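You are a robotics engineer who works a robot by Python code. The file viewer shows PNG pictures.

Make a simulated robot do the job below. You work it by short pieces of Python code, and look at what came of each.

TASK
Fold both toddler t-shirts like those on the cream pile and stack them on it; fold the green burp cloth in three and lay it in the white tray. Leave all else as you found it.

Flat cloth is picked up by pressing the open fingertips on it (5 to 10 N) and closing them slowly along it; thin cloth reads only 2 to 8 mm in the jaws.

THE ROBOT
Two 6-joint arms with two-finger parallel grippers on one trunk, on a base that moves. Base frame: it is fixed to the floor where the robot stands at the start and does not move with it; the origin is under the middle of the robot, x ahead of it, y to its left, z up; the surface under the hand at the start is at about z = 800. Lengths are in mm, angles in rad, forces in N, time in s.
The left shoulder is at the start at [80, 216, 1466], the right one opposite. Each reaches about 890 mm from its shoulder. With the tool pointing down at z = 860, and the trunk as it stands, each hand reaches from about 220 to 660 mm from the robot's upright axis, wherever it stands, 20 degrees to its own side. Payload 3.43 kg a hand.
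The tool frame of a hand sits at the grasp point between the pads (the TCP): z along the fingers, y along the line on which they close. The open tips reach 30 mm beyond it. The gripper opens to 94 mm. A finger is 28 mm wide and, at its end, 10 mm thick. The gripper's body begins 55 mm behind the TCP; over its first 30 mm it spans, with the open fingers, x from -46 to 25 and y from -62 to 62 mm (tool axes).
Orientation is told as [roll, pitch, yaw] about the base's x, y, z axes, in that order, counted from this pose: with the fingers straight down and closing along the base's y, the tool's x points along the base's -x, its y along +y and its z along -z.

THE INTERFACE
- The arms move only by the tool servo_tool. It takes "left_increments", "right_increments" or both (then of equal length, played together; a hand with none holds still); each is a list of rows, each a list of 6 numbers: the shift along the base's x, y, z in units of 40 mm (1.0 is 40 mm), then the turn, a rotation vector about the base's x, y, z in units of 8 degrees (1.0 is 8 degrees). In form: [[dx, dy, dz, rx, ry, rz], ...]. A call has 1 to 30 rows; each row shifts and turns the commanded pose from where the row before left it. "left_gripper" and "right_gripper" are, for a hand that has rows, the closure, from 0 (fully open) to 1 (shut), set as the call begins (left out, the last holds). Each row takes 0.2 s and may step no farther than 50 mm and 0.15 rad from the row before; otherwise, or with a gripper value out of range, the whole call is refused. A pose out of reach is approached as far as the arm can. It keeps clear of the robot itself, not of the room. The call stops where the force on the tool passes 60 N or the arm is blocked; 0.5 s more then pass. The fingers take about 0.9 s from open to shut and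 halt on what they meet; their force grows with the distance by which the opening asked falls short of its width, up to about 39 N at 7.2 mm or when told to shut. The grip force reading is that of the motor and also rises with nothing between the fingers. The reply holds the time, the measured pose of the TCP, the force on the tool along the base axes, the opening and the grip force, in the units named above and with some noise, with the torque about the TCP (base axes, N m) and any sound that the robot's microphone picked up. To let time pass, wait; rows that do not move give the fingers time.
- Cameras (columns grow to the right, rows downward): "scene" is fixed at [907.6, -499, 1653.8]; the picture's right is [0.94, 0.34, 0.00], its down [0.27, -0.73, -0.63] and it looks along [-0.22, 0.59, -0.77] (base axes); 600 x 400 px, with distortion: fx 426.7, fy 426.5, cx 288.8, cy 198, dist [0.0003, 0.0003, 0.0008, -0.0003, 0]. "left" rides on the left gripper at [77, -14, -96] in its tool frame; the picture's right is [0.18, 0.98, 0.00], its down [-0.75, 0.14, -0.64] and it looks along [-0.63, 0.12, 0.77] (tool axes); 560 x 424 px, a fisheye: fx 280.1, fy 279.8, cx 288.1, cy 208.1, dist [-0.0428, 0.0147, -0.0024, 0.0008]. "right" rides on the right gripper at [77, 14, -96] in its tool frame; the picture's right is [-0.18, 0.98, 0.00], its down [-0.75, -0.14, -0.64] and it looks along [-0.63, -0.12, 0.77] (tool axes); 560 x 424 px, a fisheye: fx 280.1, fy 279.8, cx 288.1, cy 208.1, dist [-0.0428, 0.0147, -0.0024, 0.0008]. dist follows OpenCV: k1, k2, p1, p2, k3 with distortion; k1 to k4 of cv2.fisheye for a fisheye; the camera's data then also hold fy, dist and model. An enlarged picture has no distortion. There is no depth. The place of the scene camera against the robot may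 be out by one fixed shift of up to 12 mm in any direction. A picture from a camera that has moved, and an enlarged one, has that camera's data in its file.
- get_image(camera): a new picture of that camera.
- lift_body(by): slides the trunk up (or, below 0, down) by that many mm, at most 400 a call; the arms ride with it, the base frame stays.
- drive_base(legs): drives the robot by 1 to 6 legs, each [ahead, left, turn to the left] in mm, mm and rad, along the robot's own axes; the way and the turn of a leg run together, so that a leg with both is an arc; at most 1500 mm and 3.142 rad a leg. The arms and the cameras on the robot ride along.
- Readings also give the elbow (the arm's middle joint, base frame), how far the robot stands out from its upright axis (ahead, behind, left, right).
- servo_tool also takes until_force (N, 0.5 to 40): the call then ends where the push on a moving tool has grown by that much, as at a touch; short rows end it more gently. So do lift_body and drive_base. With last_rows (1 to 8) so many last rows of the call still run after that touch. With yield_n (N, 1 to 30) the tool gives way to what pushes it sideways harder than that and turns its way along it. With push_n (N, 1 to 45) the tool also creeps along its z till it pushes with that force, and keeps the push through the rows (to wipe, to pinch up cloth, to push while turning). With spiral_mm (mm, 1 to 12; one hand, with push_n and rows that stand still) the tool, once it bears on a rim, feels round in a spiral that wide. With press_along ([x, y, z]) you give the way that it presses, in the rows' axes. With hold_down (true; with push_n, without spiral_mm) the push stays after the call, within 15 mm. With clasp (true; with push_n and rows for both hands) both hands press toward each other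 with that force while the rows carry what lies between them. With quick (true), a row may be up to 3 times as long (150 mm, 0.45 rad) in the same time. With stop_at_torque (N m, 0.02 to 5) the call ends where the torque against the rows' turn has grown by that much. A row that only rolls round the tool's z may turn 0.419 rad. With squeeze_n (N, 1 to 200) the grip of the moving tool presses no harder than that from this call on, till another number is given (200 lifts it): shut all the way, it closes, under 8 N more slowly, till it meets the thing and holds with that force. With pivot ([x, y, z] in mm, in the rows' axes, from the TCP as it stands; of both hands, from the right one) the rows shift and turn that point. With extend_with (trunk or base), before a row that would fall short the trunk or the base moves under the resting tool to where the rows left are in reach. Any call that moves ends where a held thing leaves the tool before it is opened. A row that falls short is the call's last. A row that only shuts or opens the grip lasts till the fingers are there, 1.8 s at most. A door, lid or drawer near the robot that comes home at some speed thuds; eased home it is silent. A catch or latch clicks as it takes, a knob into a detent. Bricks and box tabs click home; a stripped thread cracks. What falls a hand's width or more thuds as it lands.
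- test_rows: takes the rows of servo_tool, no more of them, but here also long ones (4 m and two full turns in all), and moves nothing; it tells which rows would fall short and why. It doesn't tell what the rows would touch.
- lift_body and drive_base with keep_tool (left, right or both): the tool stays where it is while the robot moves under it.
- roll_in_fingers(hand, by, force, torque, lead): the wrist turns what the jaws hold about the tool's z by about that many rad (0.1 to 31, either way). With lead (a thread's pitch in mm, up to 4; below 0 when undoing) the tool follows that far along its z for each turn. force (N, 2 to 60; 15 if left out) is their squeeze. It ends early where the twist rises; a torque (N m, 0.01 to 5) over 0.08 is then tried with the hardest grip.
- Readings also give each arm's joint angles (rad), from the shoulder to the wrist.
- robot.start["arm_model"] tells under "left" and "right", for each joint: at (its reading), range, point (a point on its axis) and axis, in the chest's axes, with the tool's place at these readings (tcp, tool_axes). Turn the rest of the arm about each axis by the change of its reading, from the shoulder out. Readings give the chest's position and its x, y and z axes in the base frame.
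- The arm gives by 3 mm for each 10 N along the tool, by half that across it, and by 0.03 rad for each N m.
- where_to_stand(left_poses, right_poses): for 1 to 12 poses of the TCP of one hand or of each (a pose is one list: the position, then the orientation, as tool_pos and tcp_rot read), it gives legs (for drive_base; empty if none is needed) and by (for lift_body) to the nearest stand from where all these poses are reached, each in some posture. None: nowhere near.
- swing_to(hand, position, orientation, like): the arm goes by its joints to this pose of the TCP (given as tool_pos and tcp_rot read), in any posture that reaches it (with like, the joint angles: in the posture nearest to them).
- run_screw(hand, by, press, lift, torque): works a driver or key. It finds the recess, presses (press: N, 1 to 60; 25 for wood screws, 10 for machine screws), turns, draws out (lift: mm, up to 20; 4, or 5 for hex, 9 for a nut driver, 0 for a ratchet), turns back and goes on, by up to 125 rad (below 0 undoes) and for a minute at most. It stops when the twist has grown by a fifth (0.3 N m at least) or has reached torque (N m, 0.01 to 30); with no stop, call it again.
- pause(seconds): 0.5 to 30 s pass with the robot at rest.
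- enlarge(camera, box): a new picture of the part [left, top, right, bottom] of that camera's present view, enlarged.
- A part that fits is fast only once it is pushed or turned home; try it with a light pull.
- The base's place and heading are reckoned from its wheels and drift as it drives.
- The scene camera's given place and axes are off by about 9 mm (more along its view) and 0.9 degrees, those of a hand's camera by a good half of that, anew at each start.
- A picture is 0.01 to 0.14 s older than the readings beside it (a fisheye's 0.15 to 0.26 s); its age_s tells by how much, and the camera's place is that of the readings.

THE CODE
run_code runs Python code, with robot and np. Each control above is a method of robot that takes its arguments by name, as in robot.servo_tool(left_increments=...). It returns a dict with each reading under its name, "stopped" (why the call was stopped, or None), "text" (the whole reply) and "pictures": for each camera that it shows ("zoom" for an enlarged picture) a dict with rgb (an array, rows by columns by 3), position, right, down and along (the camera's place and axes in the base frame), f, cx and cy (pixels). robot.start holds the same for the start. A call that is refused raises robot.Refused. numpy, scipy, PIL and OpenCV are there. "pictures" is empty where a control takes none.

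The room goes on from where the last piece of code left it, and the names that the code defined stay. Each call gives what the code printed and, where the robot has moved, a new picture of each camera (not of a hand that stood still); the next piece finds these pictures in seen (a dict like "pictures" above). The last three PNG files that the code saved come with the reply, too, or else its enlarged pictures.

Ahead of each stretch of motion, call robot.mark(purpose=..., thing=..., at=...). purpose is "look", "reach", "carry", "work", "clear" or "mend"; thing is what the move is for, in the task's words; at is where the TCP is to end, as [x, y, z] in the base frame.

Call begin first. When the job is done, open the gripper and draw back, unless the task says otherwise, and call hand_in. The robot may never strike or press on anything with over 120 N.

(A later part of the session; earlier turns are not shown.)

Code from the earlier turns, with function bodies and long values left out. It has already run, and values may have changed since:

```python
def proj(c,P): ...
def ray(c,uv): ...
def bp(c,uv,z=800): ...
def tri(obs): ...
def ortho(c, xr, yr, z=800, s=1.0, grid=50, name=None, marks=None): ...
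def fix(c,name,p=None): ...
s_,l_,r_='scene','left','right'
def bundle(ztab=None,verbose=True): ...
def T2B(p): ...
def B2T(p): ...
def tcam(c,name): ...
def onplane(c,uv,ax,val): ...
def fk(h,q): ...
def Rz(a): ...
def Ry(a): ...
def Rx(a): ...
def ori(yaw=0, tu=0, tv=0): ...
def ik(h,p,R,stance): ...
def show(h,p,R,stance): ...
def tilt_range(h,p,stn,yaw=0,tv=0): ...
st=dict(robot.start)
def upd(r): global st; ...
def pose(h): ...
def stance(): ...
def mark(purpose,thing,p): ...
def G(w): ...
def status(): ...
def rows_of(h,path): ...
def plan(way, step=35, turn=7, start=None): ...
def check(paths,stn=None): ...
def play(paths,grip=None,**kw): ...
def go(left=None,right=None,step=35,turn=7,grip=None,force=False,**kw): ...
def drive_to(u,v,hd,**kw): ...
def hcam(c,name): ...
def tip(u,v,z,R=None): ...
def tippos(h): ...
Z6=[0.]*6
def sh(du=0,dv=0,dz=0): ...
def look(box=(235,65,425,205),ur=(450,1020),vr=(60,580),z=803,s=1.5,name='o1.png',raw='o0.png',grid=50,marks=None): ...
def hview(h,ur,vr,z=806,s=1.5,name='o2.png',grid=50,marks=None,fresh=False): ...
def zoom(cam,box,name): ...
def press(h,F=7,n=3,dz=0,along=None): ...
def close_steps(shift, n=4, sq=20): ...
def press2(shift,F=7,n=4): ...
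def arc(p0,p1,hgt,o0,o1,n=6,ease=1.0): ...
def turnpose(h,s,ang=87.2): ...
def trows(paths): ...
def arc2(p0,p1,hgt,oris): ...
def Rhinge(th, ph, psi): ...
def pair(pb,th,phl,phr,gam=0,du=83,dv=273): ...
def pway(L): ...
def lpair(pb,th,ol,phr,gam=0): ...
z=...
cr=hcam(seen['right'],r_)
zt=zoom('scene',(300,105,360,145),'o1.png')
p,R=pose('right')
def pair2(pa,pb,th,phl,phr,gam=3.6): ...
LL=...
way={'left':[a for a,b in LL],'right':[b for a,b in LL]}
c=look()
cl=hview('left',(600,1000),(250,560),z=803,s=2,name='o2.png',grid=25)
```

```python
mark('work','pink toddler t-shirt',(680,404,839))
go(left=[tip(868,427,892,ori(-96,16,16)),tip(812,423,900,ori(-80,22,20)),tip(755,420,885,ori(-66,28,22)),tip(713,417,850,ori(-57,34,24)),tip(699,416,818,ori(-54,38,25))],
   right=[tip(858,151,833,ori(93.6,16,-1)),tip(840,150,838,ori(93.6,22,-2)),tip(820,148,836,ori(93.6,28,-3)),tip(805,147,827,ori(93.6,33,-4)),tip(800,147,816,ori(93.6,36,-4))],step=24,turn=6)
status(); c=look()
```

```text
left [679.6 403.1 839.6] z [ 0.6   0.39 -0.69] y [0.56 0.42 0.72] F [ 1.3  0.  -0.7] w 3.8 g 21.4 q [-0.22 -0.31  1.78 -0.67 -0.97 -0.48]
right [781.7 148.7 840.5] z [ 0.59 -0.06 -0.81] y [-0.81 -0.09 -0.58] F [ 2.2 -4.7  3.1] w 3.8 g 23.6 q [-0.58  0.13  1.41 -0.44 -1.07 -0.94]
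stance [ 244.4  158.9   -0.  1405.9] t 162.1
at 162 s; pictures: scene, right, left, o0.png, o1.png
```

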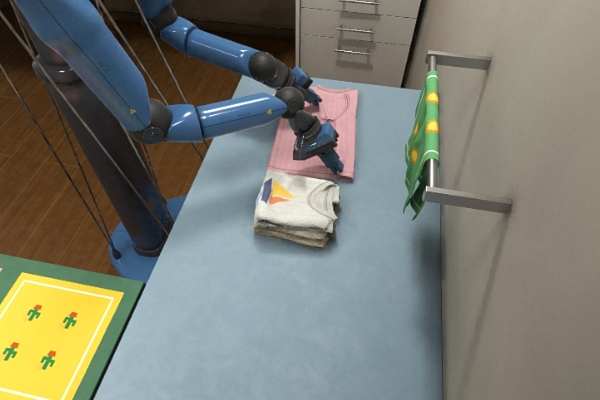

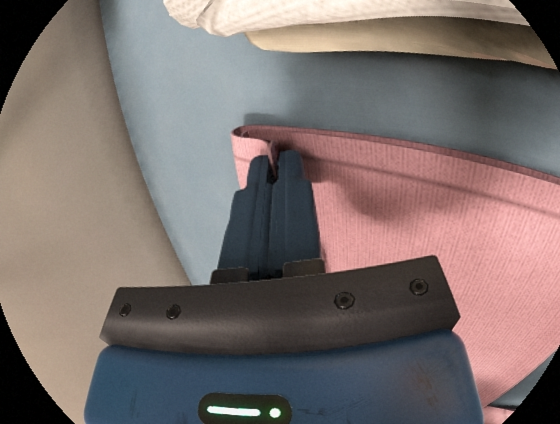

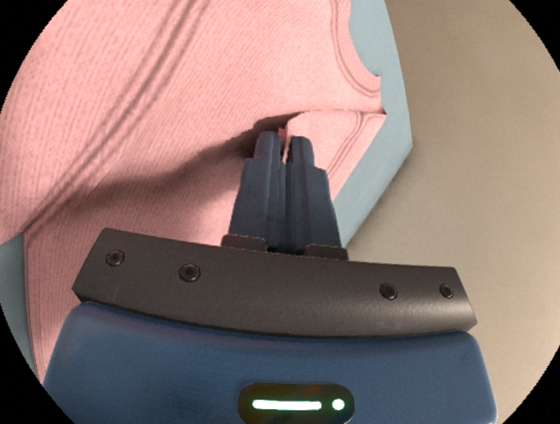

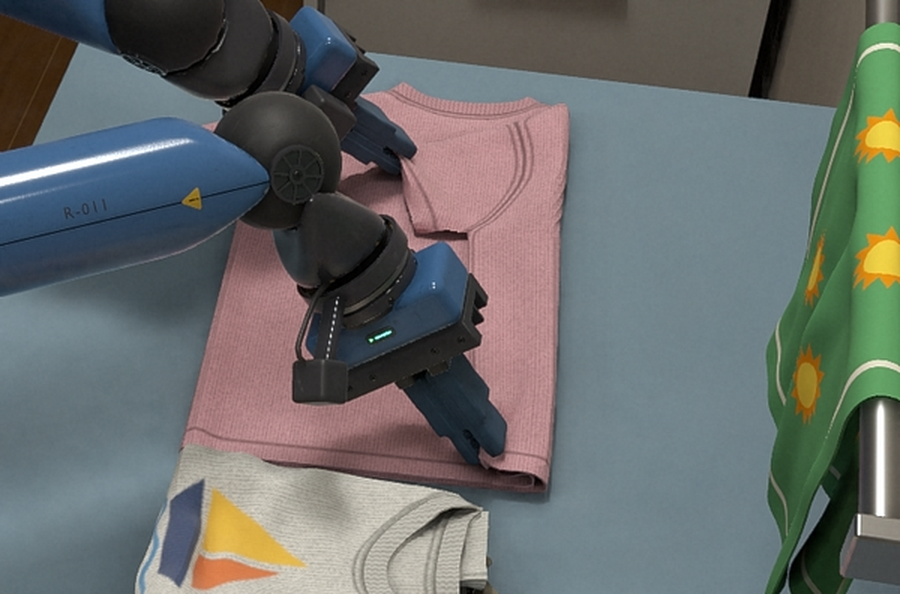

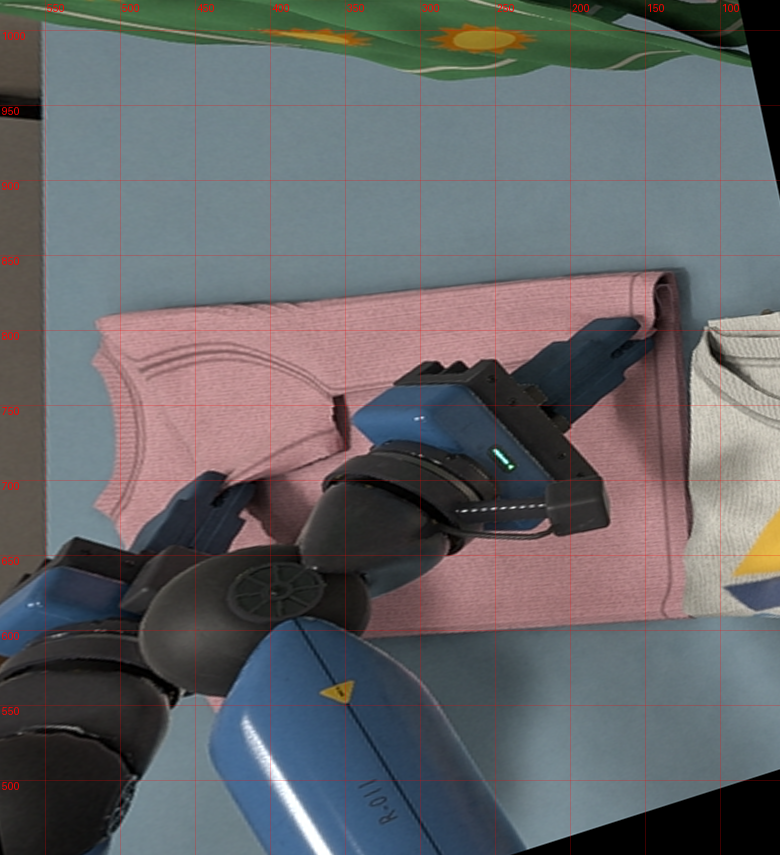

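```python
mark('clear','pink toddler t-shirt',(645,385,850))
go(left=[tip(697,414,821,ori(-54,38,25)),tip(682,403,821,ori(-54,34,22)),tip(665,393,828,ori(-54,28,18))],
   right=[tip(797,147,819,ori(93.6,36,-4)),tip(784,146,819,ori(93.6,32,-4)),tip(768,145,823,ori(93.6,26,-3))],grip={'left':15,'right':15},step=9,turn=6)
mark('reach','pink toddler t-shirt',(522,393,832))
go(left=[tip(600,392,855,ori(-54,12,8)),tip(522,393,832,ori(-53.5))],right=[tip(700,142,852,ori(93.6,12)),tip(616,136,830,ori(93.6))],grip={'left':34,'right':34},step=30,turn=7)
status()
cl=hview('left',(460,850),(290,540),z=804,s=2.5,name='o1.png',grid=20)
cr=hview('right',(560,880),(70,300),z=803,s=2.5,name='o2.png',grid=20)
```

```text
left [521.1 393.1 863. ] z [ 0. -0. -1.] y [ 0.8  0.6 -0. ] F [ 2.  -0.3 -1.7] w 33.7 g 0.1 q [ 0.1  -0.45  2.15  0.   -1.7  -1.02]
right [615.9 136.  859.8] z [ 0.01 -0.   -1.  ] y [-1.   -0.06 -0.01] F [ 0.3 -1.1  0.2] w 33.7 g 0.0 q [-0.59 -0.02  1.77 -0.01 -1.75 -1.05]
stance [ 244.2  158.7   -0.  1405.9] t 165.3
at 165 s; pictures: scene, right, left, o1.png, o2.png
```

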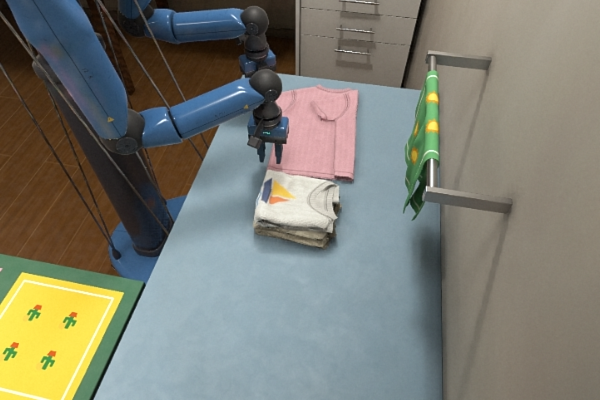

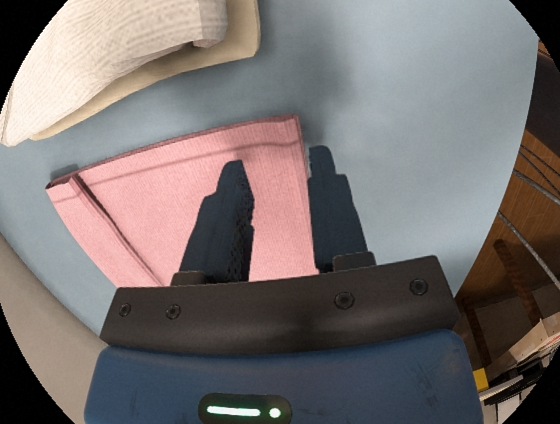

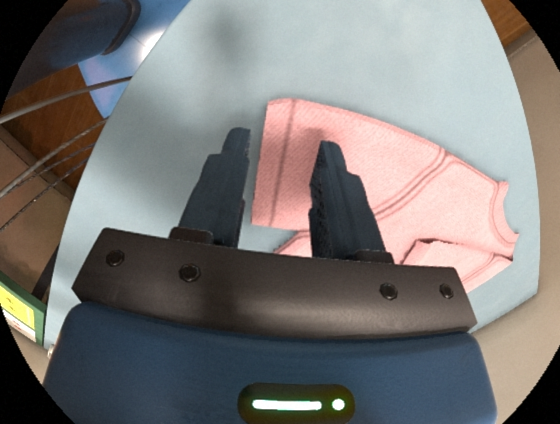

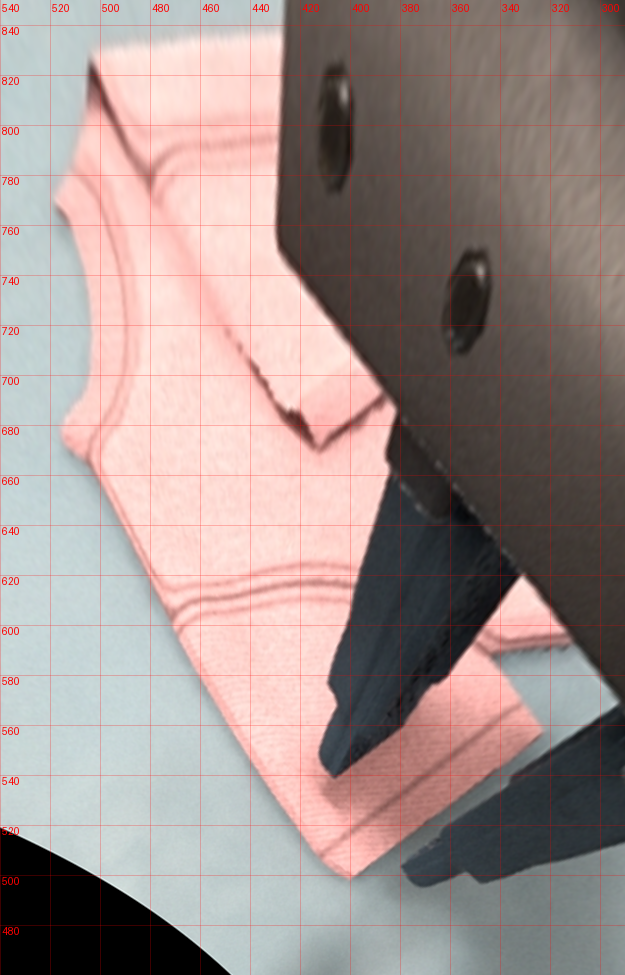

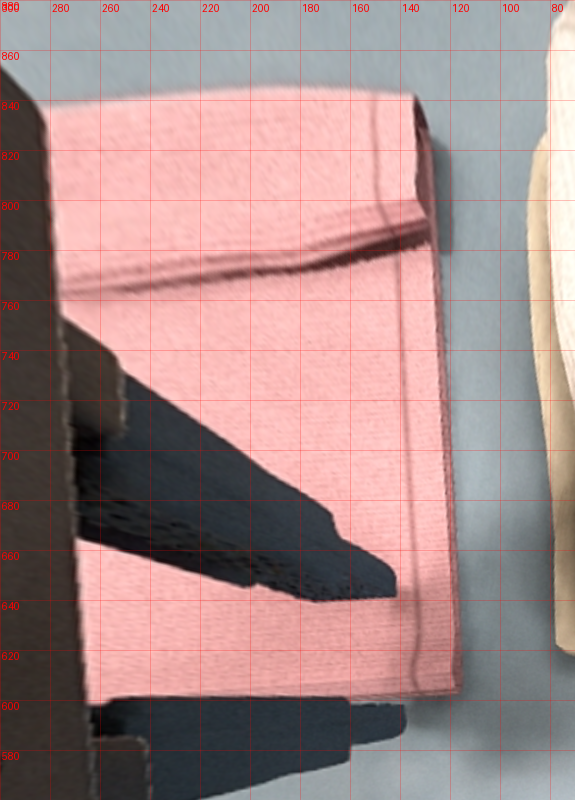

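```python
go(left=[tip(518,391,808,ori(-53))],right=[tip(612,135.5,807,ori(93.6))],step=14)
press2({'left':(0,0,-6),'right':(0,0,-5)})
close_steps({'left':(10.4,7.8,0),'right':(13,0.8,0)},sq=20)
status()
if min(st['left_gripper_width'],st['right_gripper_width'])>1.8:
    way={'left':arc2(tippos('left'),(781,416,823),80,[(-57,2,2),(-68,4,3),(-86,3,3),(-103,-4,6),(-115,-14,10),(-119,-22,13)]),
         'right':arc(tippos('right'),(726,142,818),33,(93.6,0,0),(93.6,-28,0))}
    paths=plan(way,24,6); print(check(paths)); t=trows(paths)
    if 'every row' in t['text']:
        mark('work','pink toddler t-shirt',paths['left'][-1][0]); play(paths); status()
        cl=hview('left',(580,900),(250,560),z=806,s=2.5,name='o1.png',grid=25)
        cr=hview('right',(580,900),(70,300),z=806,s=2.5,name='o2.png',grid=25)
```

```text
press [('left', 7.1, 801.5), ('right', 5.1, 802.3)]
[('left', 28.6, 7.2, np.float64(801.6)), ('right', 28.7, 5.2, np.float64(802.3))] 168.3
[('left', 18.3, 7.7, np.float64(801.7)), ('right', 18.1, 4.2, np.float64(802.2))] 169.0
[('left', 10.4, 8.2, np.float64(801.7)), ('right', 10.4, 3.8, np.float64(802.3))] 169.6
[('left', 4.1, 6.8, np.float64(801.8)), ('right', 2.7, 2.8, np.float64(802.4))] 170.1
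left [528.9 398.7 831.8] z [-0.  0. -1.] y [0.8 0.6 0. ] F [-3.4 -2.8  6.8] w 4.1 g 33.3 q [ 0.12 -0.41  2.03 -0.   -1.62 -1.05]
right [624.1 136.2 832.4] z [-0.01  0.   -1.  ] y [-1.   -0.06  0.  ] F [-0.6 -0.9  2.8] w 2.7 g 31.6 q [-0.57  0.    1.66  0.01 -1.67 -1.06]
stance [ 243.5  158.1   -0.  1405.9] t 170.1
[]
every row is in reach
left [791.7 409.6 847.1] z [-0.37  0.22 -0.9 ] y [ 0.79 -0.43 -0.43] F [ 2.5 -0.3 -2.6] w 4.1 g 19.7 q [-0.02  0.61  0.76 -0.22 -1.76 -2.05]
right [741.  141.9 843.4] z [-0.47  0.   -0.88] y [-0.88 -0.06  0.47] F [1.2 1.7 0.5] w 2.7 g 19.4 q [-0.37  0.67  0.63  0.18 -1.76 -1.27]
stance [ 243.9  158.7   -0.  1405.9] t 173.9
at 174 s; pictures: scene, right, left, o1.png, o2.png
```

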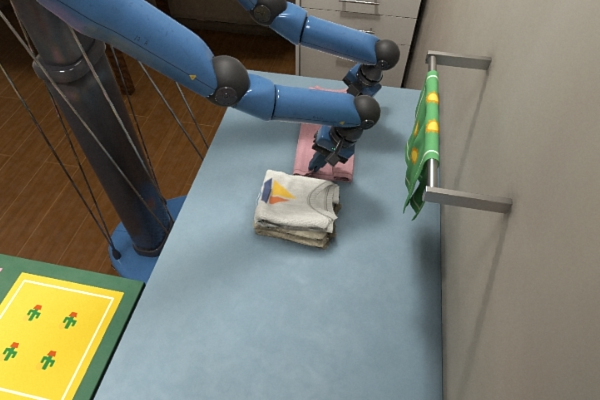

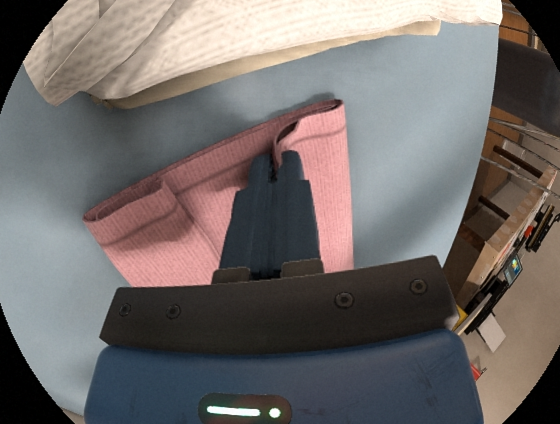

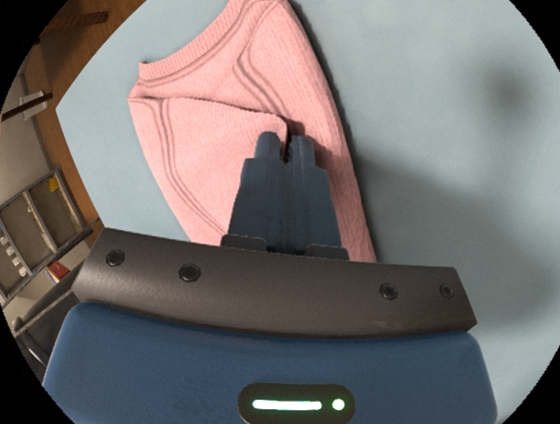

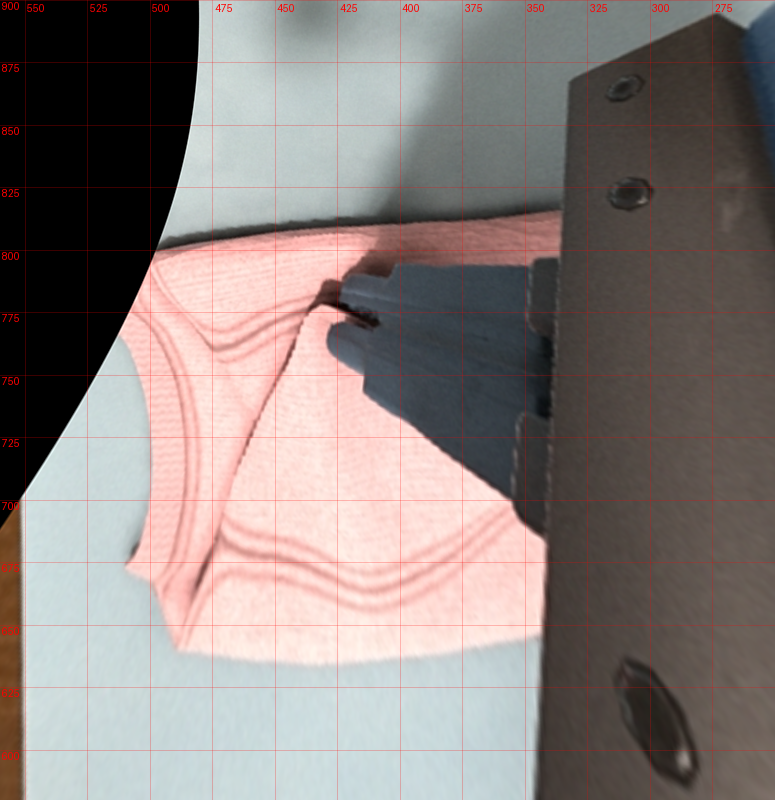

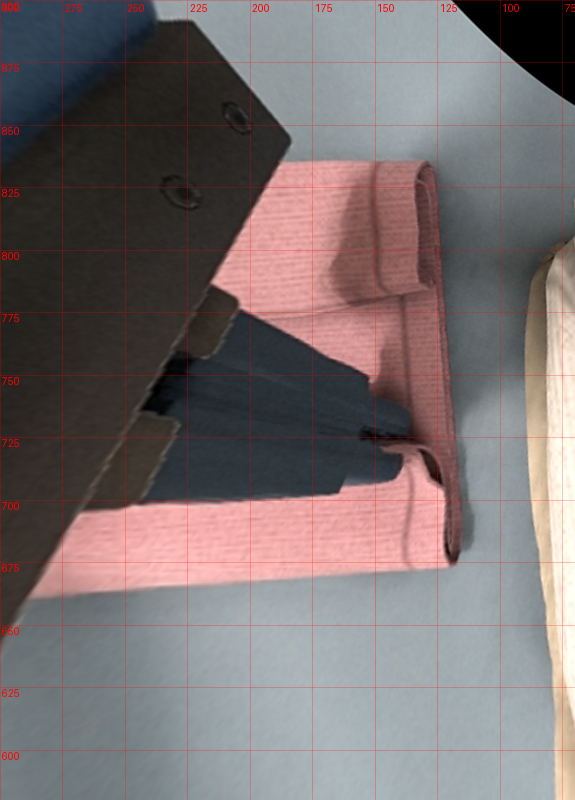

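```python
mark('clear','pink toddler t-shirt',(812,400,860))
go(left=[tip(784,414,824,ori(-119,-21,12)),tip(797,407,824,ori(-119,-17,10)),tip(812,399,829,ori(-119,-12,7))],
   right=[tip(730,142,818,ori(93.6,-27)),tip(742,143,818,ori(93.6,-24)),tip(756,144,822,ori(93.6,-19))],grip={'left':15,'right':15},step=9,turn=6)
mark('reach','pink toddler t-shirt',(728,435,836))
go(left=[tip(800,405,852,ori(-110,-5,3)),tip(730,435,845,ori(-85))],right=[tip(757,150,845,ori(94,-8)),tip(751,175,842,ori(95))],step=25,turn=7)
status(); c=look(box=(268,75,388,195))
cl=hview('left',(600,860),(330,560),z=806,s=3,name='o2.png',grid=20)
```

```text
left [729.3 434.4 874.5] z [ 0.  0. -1.] y [1.   0.09 0.  ] F [ 1.6  0.1 -1.1] w 15.1 g 0.2 q [ 0.15  0.15  1.62 -0.   -1.77 -1.63]
right [750.5 174.2 872.4] z [-0.01  0.01 -1.  ] y [-1.   -0.08  0.  ] F [-1.2 -1.2  0.4] w 14.7 g 0.0 q [-0.49  0.37  1.31  0.01 -1.68 -1.16]
stance [ 244.5  159.    -0.  1405.9] t 177.3
at 177 s; pictures: scene, right, left, o0.png, o1.png, o2.png
```

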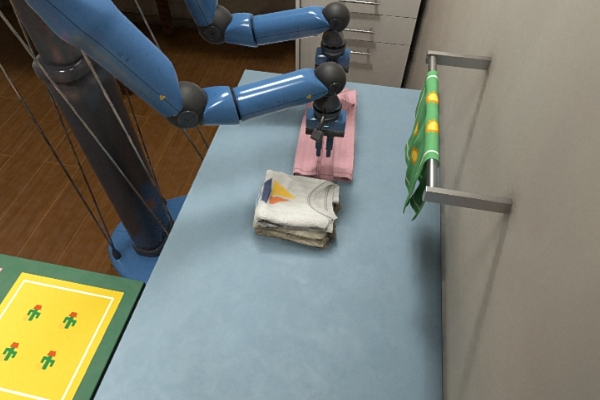

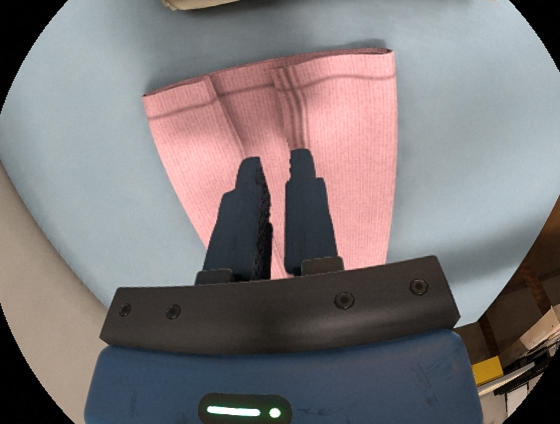

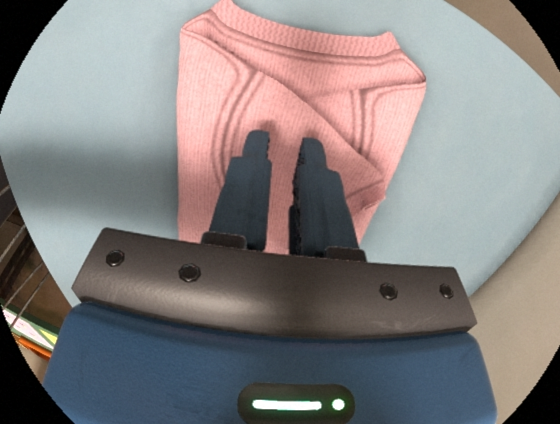

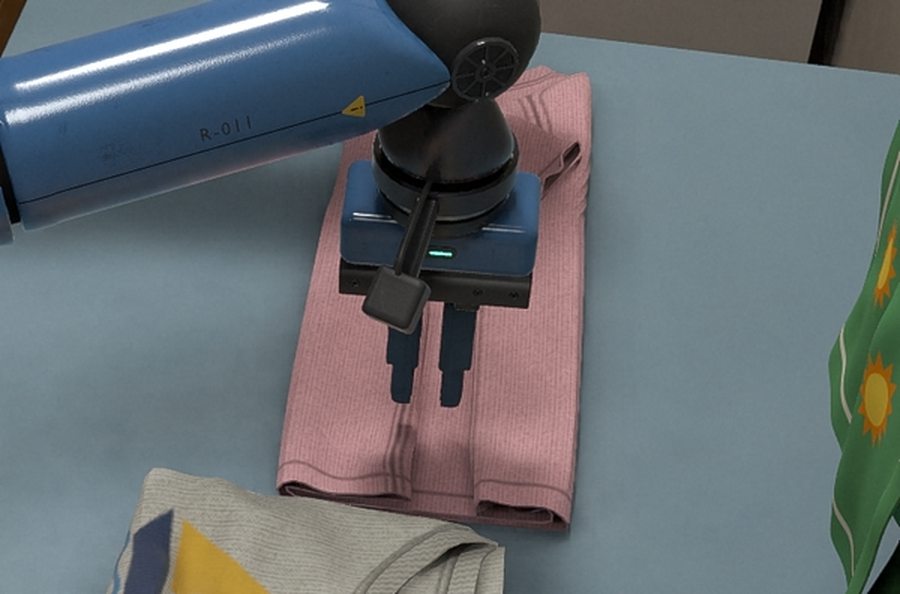

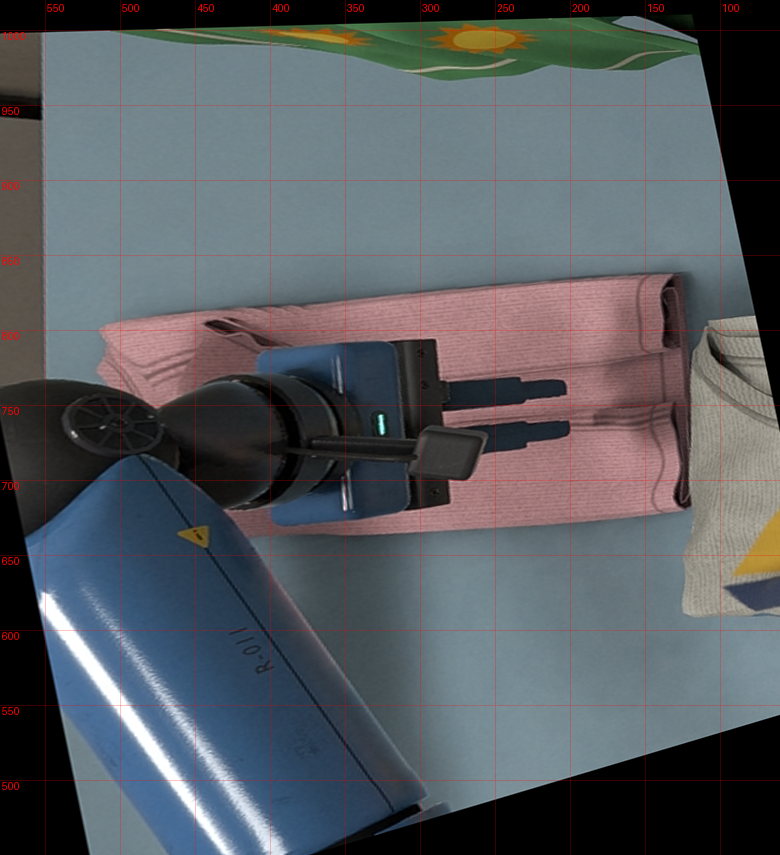

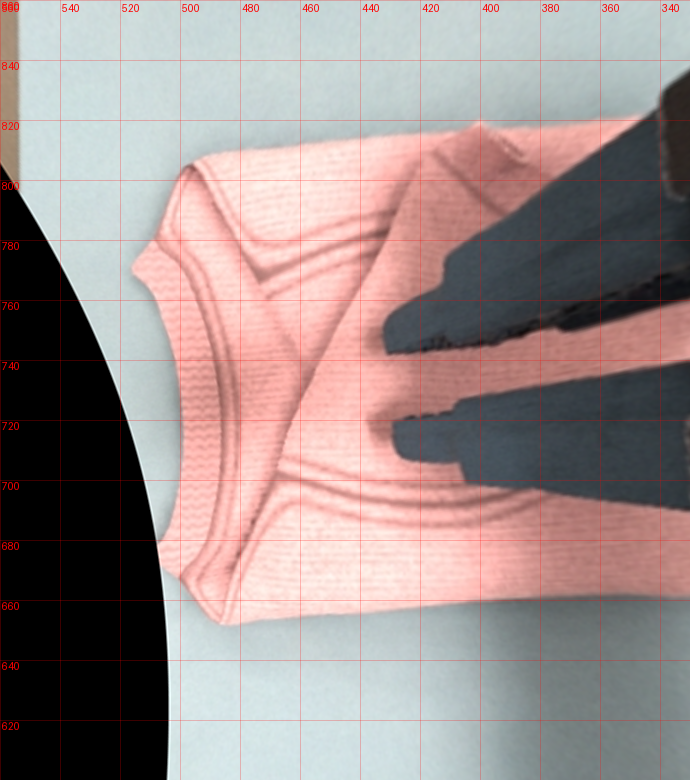

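```python
upd(robot.lift_body(by=-67,keep_tool='both'))
go(left=[tip(733,432,830,ori(-85.6)),tip(733.5,432,814,ori(-85.6))],right=[tip(755,175,828,ori(94.4)),tip(755,175,811,ori(94.4))],grip={'left':80,'right':80},step=7)
a={h+'_increments':[sh(0,0,-4)]+[Z6]*3 for h in ('left','right')}
upd(robot.servo_tool(**a,push_n=5)); status()
C0=np.array([743,311,0.]); C1=np.array([692,226,0.])
P0={h:pose(h) for h in ('left','right')}
def Cs(s): return C0+(C1-C0)*np.array([s,s**2.6,0])
def turnpose(h,s,ang=85.65):
    Q=Rz(ang*s); return (Cs(s)+Q@(P0[h][0]-C0),Q@P0[h][1])
N=18
paths={h:[turnpose(h,i/N) for i in range(1,N+1)] for h in P0}
print(check(paths))
print([ (Cs(i/N)+Rz(85.65*i/N)@(np.array([677,120,0])-C0)).round()[:2] for i in range(0,N+1,2)])
if not check(paths):
    mark('work','pink toddler t-shirt',paths['left'][-1][0])
    play(paths,push_n=5); status()
    cl=hview('left',(470,620),(120,330),z=805,s=4,name='o1.png',grid=20)
    cr=hview('right',(770,920),(120,330),z=805,s=4,name='o2.png',grid=20)
```

```text
left [733.3 431.6 836.3] z [-0.01  0.   -1.  ] y [ 1.    0.07 -0.  ] F [-1.3 -0.   5. ] w 79.9 g 0.0 q [ 0.14  0.17  1.68 -0.   -1.86 -1.64]
right [754.6 174.9 835.3] z [ 0. -0. -1.] y [-1.   -0.07 -0.  ] F [-0.2  0.   3.2] w 80.4 g 0.1 q [-0.5   0.38  1.38 -0.   -1.76 -1.15]
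stance [ 244.3  158.7   -0.  1338.8] t 181.4
[]
[array([677., 120.]), array([704., 111.]), array([732., 107.]), array([759., 107.]), array([786., 110.]), array([811., 115.]), array([834., 122.]), array([852., 130.]), array([867., 139.]), array([877., 146.])]
left [570.8 225.8 835.6] z [ 0.  0. -1.] y [-0.  1.  0.] F [1.6 2.  3.4] w 79.9 g 0.0 q [-0.54 -0.17  2.06 -0.   -1.89  0.55]
right [829.  228.4 834. ] z [ 0.01  0.   -1.  ] y [ 0. -1.  0.] F [ 0.  -0.6  5.8] w 80.4 g 0.0 q [-0.52  0.7   0.83 -0.   -1.53 -2.63]
stance [ 243.8  158.5   -0.  1338.8] t 185.5
at 185 s; pictures: scene, right, left, o1.png, o2.png
```

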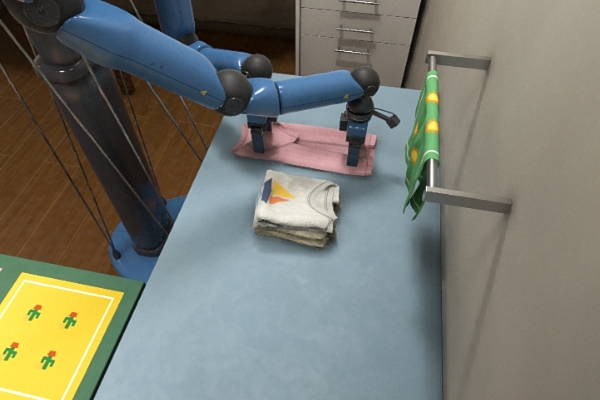

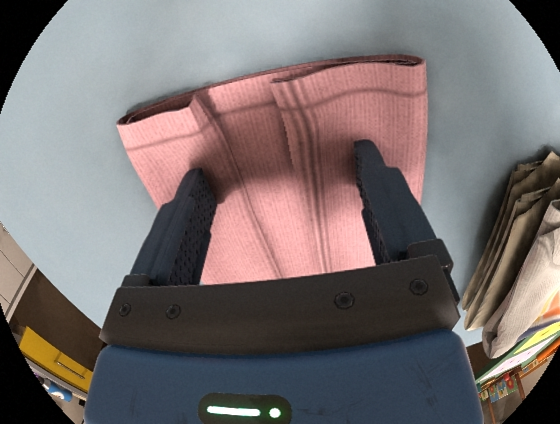

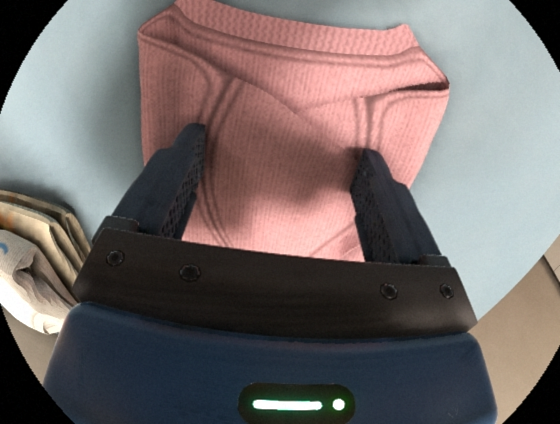

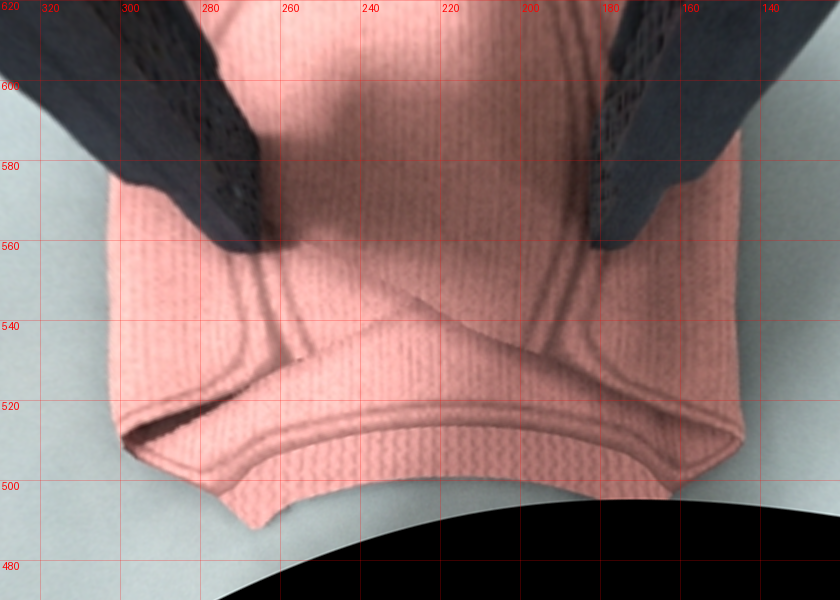

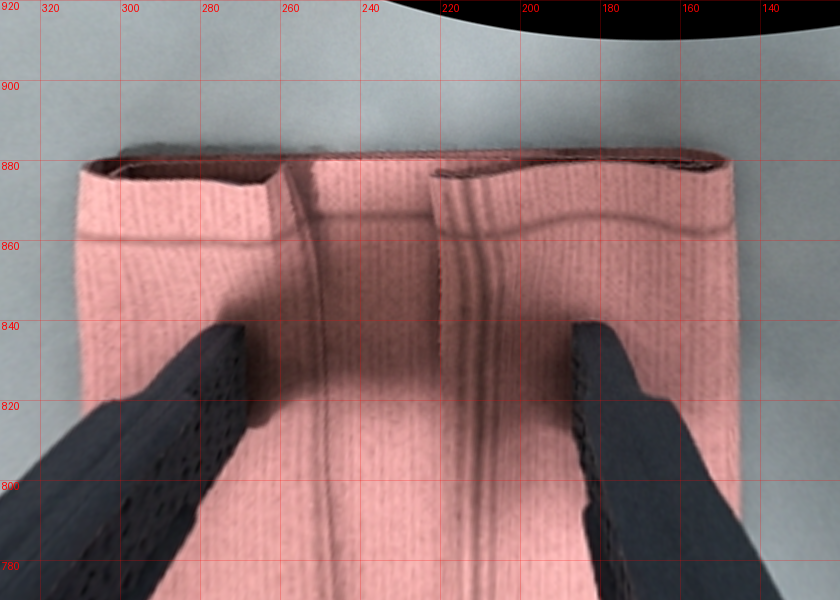

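```python
pl,pr=tippos('left'),tippos('right')
mark('reach','pink toddler t-shirt',(877,291,833))
way={'left':[tip(pl[0],pl[1],822,ori(0)),tip(pl[0]+40,pl[1]+40,842,ori(-10,4)),tip(780,322,845,ori(-65,0,-2)),tip(867,295,826,ori(-90,-4,-2)),tip(874,291.5,809,ori(-90,-5.5,-2))],
     'right':[tip(pr[0],pr[1],822,ori(180)),tip(pr[0]+6,pr[1]-12,836,ori(170)),tip(858,168,838,ori(110,-2,1)),tip(870,163,824,ori(90,-4,1.5)),tip(872,164,809,ori(90,-5,1.5))]}
paths=plan(way,35,8); print(check(paths))
t=trows(paths)
assert 'every row' in t['text']
play({h:p[:2] for h,p in paths.items()})
play({h:p[2:] for h,p in paths.items()},grip={'left':38,'right':38})
press2({'left':(0,0,-5),'right':(0.5,0,-5)})
close_steps({'left':(-14,0,0.6),'right':(-14,0,0.6)})
status()
z=zoom('left',(210,80,350,220),'o3.png')
z=zoom('right',(210,100,350,220),'o2.png')
```

```text
[('right', 13, array([875., 163., 839.]), ['far'], array([-0.36,  0.88,  0.52, -0.06, -1.47,  1.22]))]
every row is in reach
press [('left', 5.9, 802.1), ('right', 5.9, 802.0)]
[('left', 28.6, 6.1, np.float64(801.8)), ('right', 28.7, 5.7, np.float64(801.9))] 191.8
[('left', 19.7, 7.0, np.float64(801.9)), ('right', 20.0, 5.6, np.float64(802.3))] 192.5
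[('left', 11.6, 7.4, np.float64(802.3)), ('right', 11.3, 5.1, np.float64(802.8))] 193.2
[('left', 4.8, 5.6, np.float64(802.7)), ('right', 4.3, 6.7, np.float64(803.0))] 193.8
left [863.6 291.6 832.6] z [-0.09 -0.04 -1.  ] y [ 1.   -0.   -0.09] F [ 2.9 -1.2  5.6] w 4.8 g 15.7 q [-0.13  0.64  0.95  0.05 -1.67 -1.44]
right [861.1 162.7 832.9] z [-0.09  0.03 -1.  ] y [-1.    0.    0.09] F [1.7 1.5 6.7] w 4.3 g 17.0 q [-0.37  0.8   0.65  0.06 -1.52 -1.21]
stance [ 243.5  158.6   -0.1 1338.8] t 193.8
at 194 s; pictures: scene, right, left, o3.png, o2.png
```

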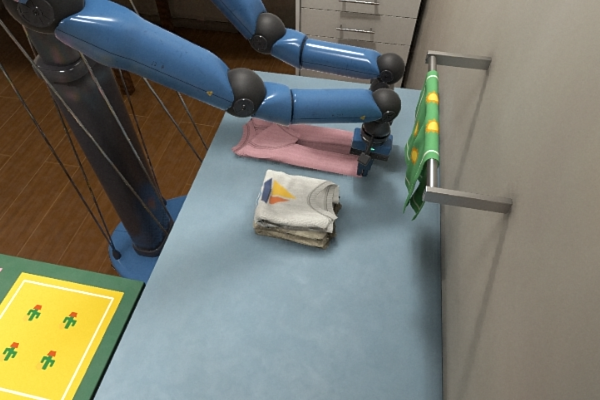

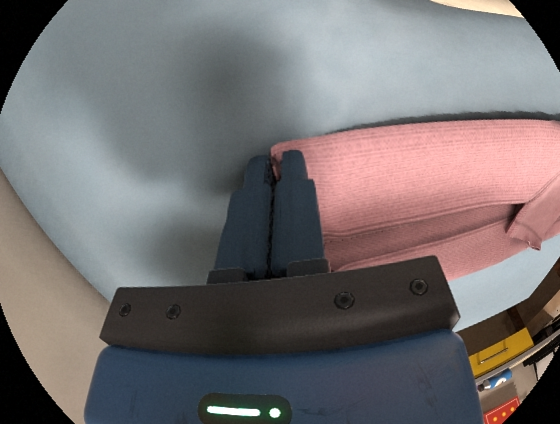

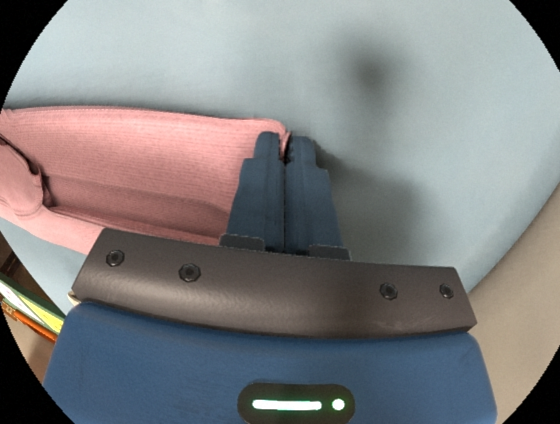

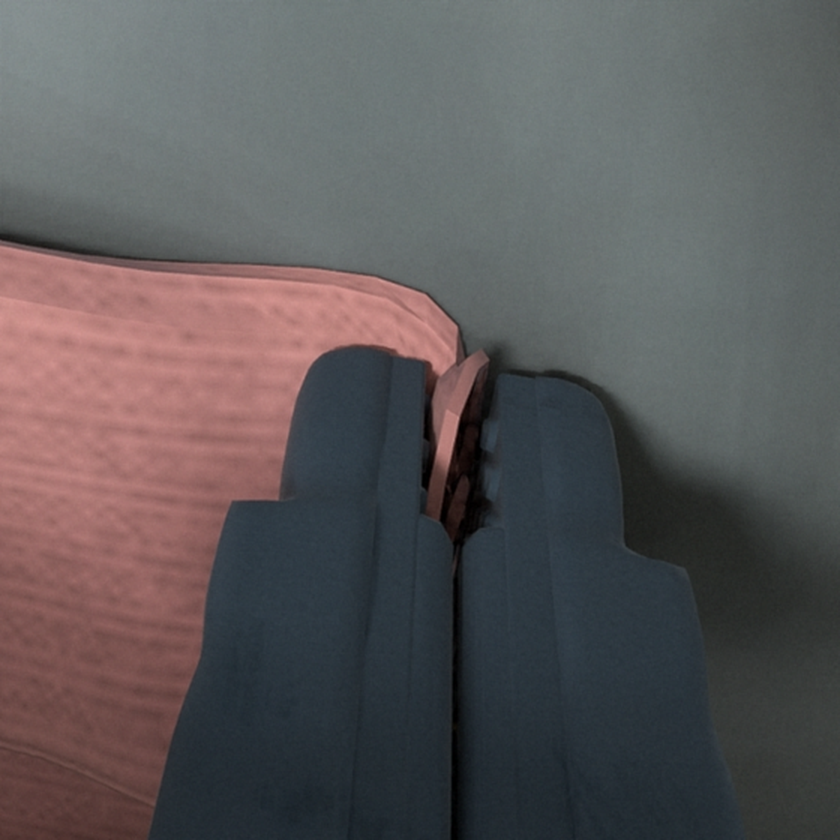

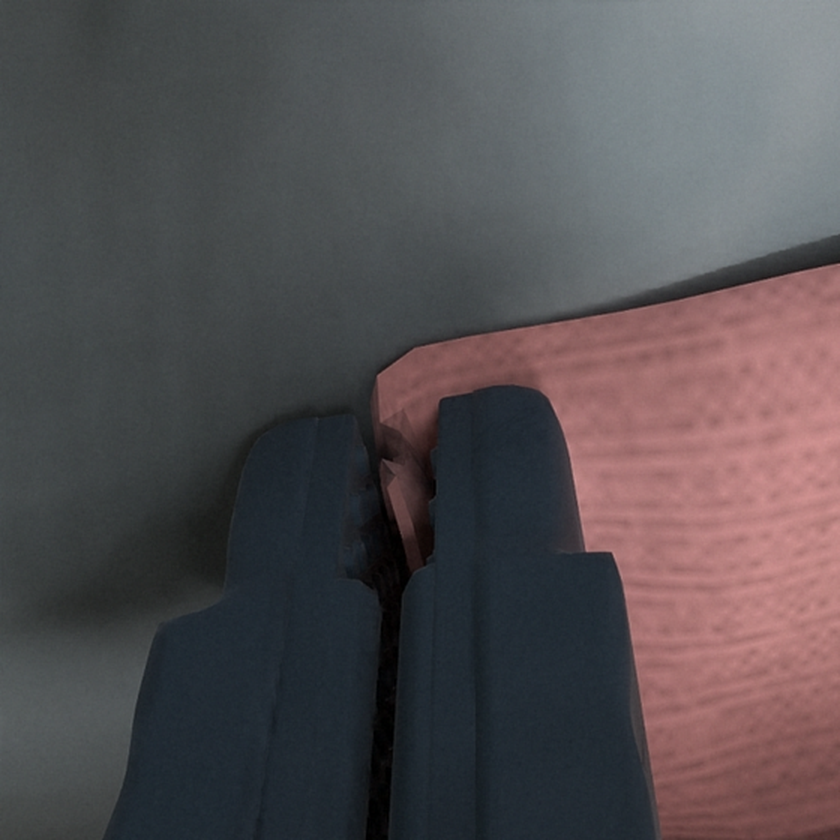

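```python
tl=[0,6,13,20,24,25,23,20]
way={'left':arc2(tippos('left'),(527,287.5,824),105,[(-90,t,-2) for t in tl]),
     'right':arc2(tippos('right'),(527,159,824),105,[(90,t,2) for t in tl])}
paths=plan(way,26,6); print(check(paths)); t=trows(paths)
if 'every row' in t['text']:
    mark('work','pink toddler t-shirt',paths['left'][-1][0])
    play(paths); status(); c=look(box=(215,95,365,195),ur=(430,850),vr=(60,400),s=2,z=808,grid=25)
```

```text
[]
every row is in reach
left [515.1 288.7 847.9] z [ 0.34 -0.03 -0.94] y [0.94 0.01 0.34] F [ 0.6 -0.8  0.8] w 4.1 g 20.7 q [-0.58 -0.6   2.36 -0.17 -1.45 -0.99]
right [515.5 158.1 848.3] z [ 0.35  0.03 -0.94] y [-0.94  0.01 -0.35] F [ 1.  -2.3  3.3] w 4.2 g 16.7 q [-1.05 -0.3   2.17 -0.29 -1.66 -0.58]
stance [ 244.4  158.7   -0.1 1338.8] t 197.7
at 198 s; pictures: scene, right, left, o0.png, o1.png
```

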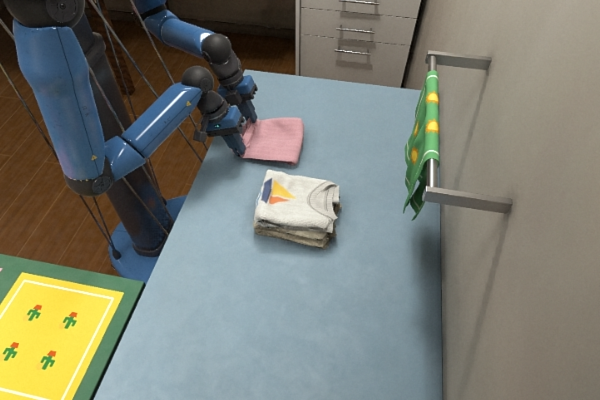

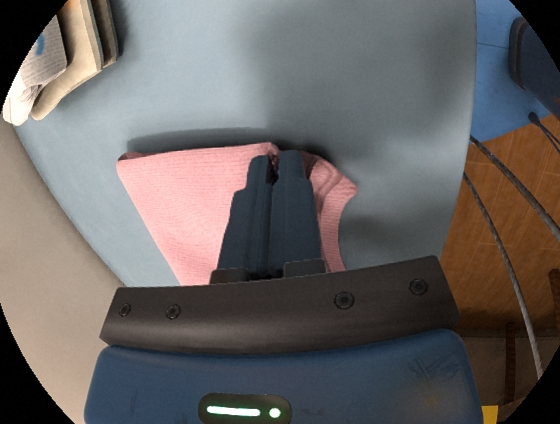

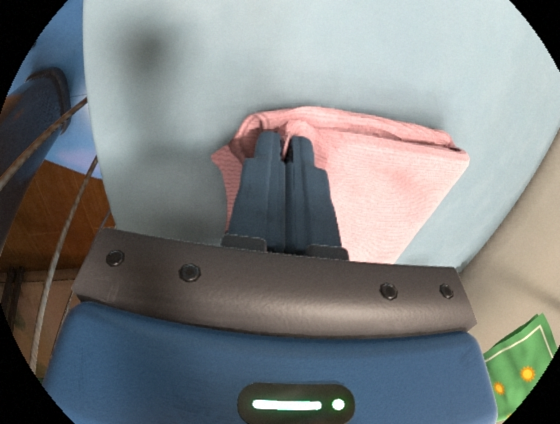

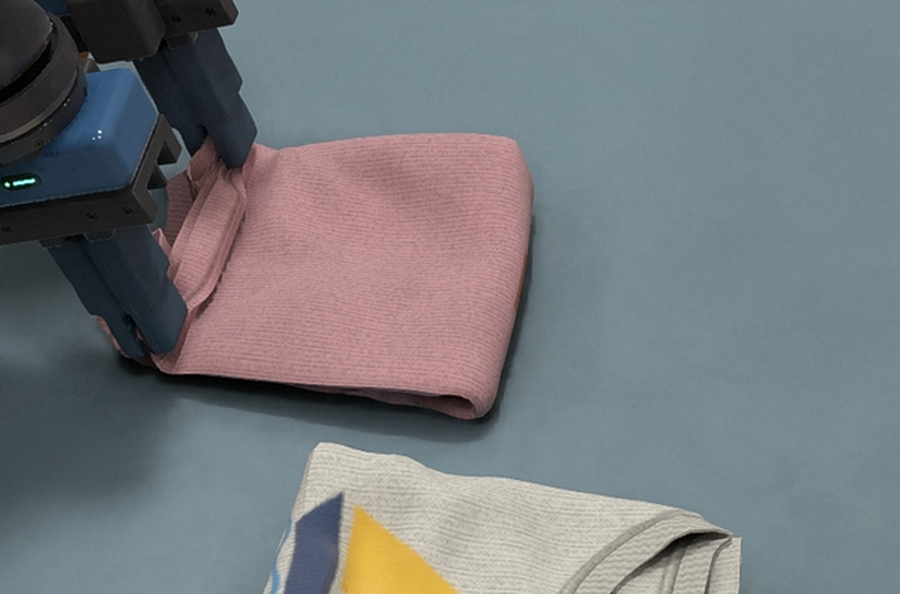

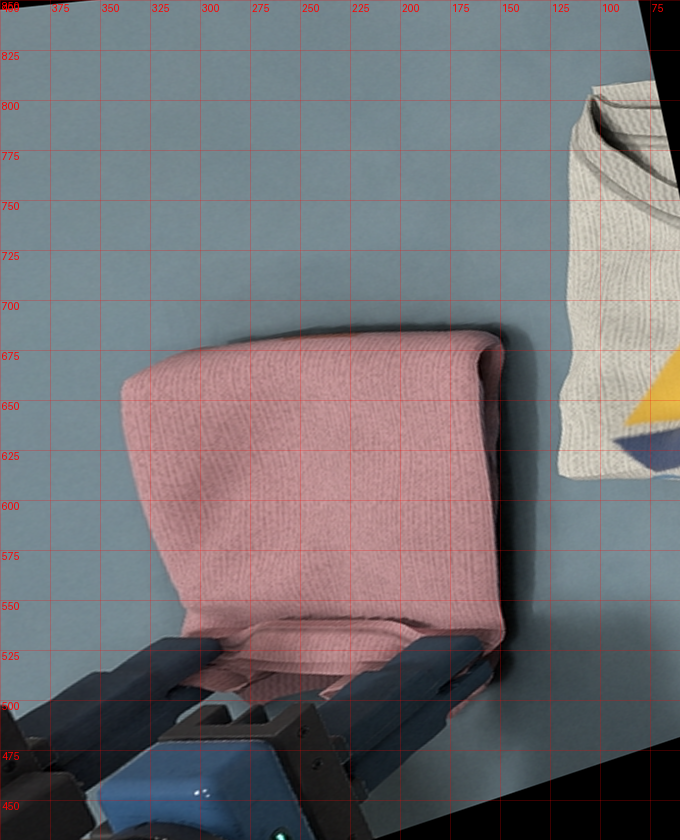

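```python
way={'left':[tip(524,288,825,ori(-90,19,-2)),tip(510,288,825,ori(-90,14,-2)),tip(493,288,828,ori(-90,9,-2))],
     'right':[tip(524,159,825,ori(90,19,2)),tip(510,159,825,ori(90,14,2)),tip(493,159,828,ori(90,9,2))]}
paths=plan(way,9,6); 
p2=plan({'left':[tip(500,315,862,ori(-90,10,-2)),tip(560,400,872,ori(-90,12,0))],'right':[tip(495,160,856,ori(90,10,2)),tip(520,175,866,ori(90,12,2))]},30,7,start={h:p[-1] for h,p in paths.items()})
paths={h:paths[h]+p2[h] for h in paths}
print(check(paths)); t=trows(paths)
if 'every row' in t['text']:
    mark('clear','pink toddler t-shirt',paths['left'][-1][0])
    play(paths,grip={'left':18,'right':18}); status(); c=look(box=(215,105,330,175),ur=(430,850),vr=(60,400),s=2,z=808,grid=25)
    cl=hview('left',(440,720),(130,350),z=810,s=3,name='o2.png',grid=20)
```

```text
[]
every row is in reach
left [553.5 400.5 901.3] z [ 0.21 -0.   -0.98] y [0.98 0.   0.21] F [ 0.6 -1.3 -1.1] w 18.1 g 0.1 q [ 0.15 -0.41  2.45  0.04 -1.83 -1.7 ]
right [513.7 173.7 896. ] z [ 0.21  0.04 -0.98] y [-0.98  0.   -0.21] F [-0.3 -0.9  0.5] w 18.2 g 0.1 q [-0.99 -0.18  2.25 -0.16 -1.92 -0.65]
stance [ 244.   158.5   -0.1 1338.8] t 202.6
at 203 s; pictures: scene, right, left, o0.png, o1.png, o2.png
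```

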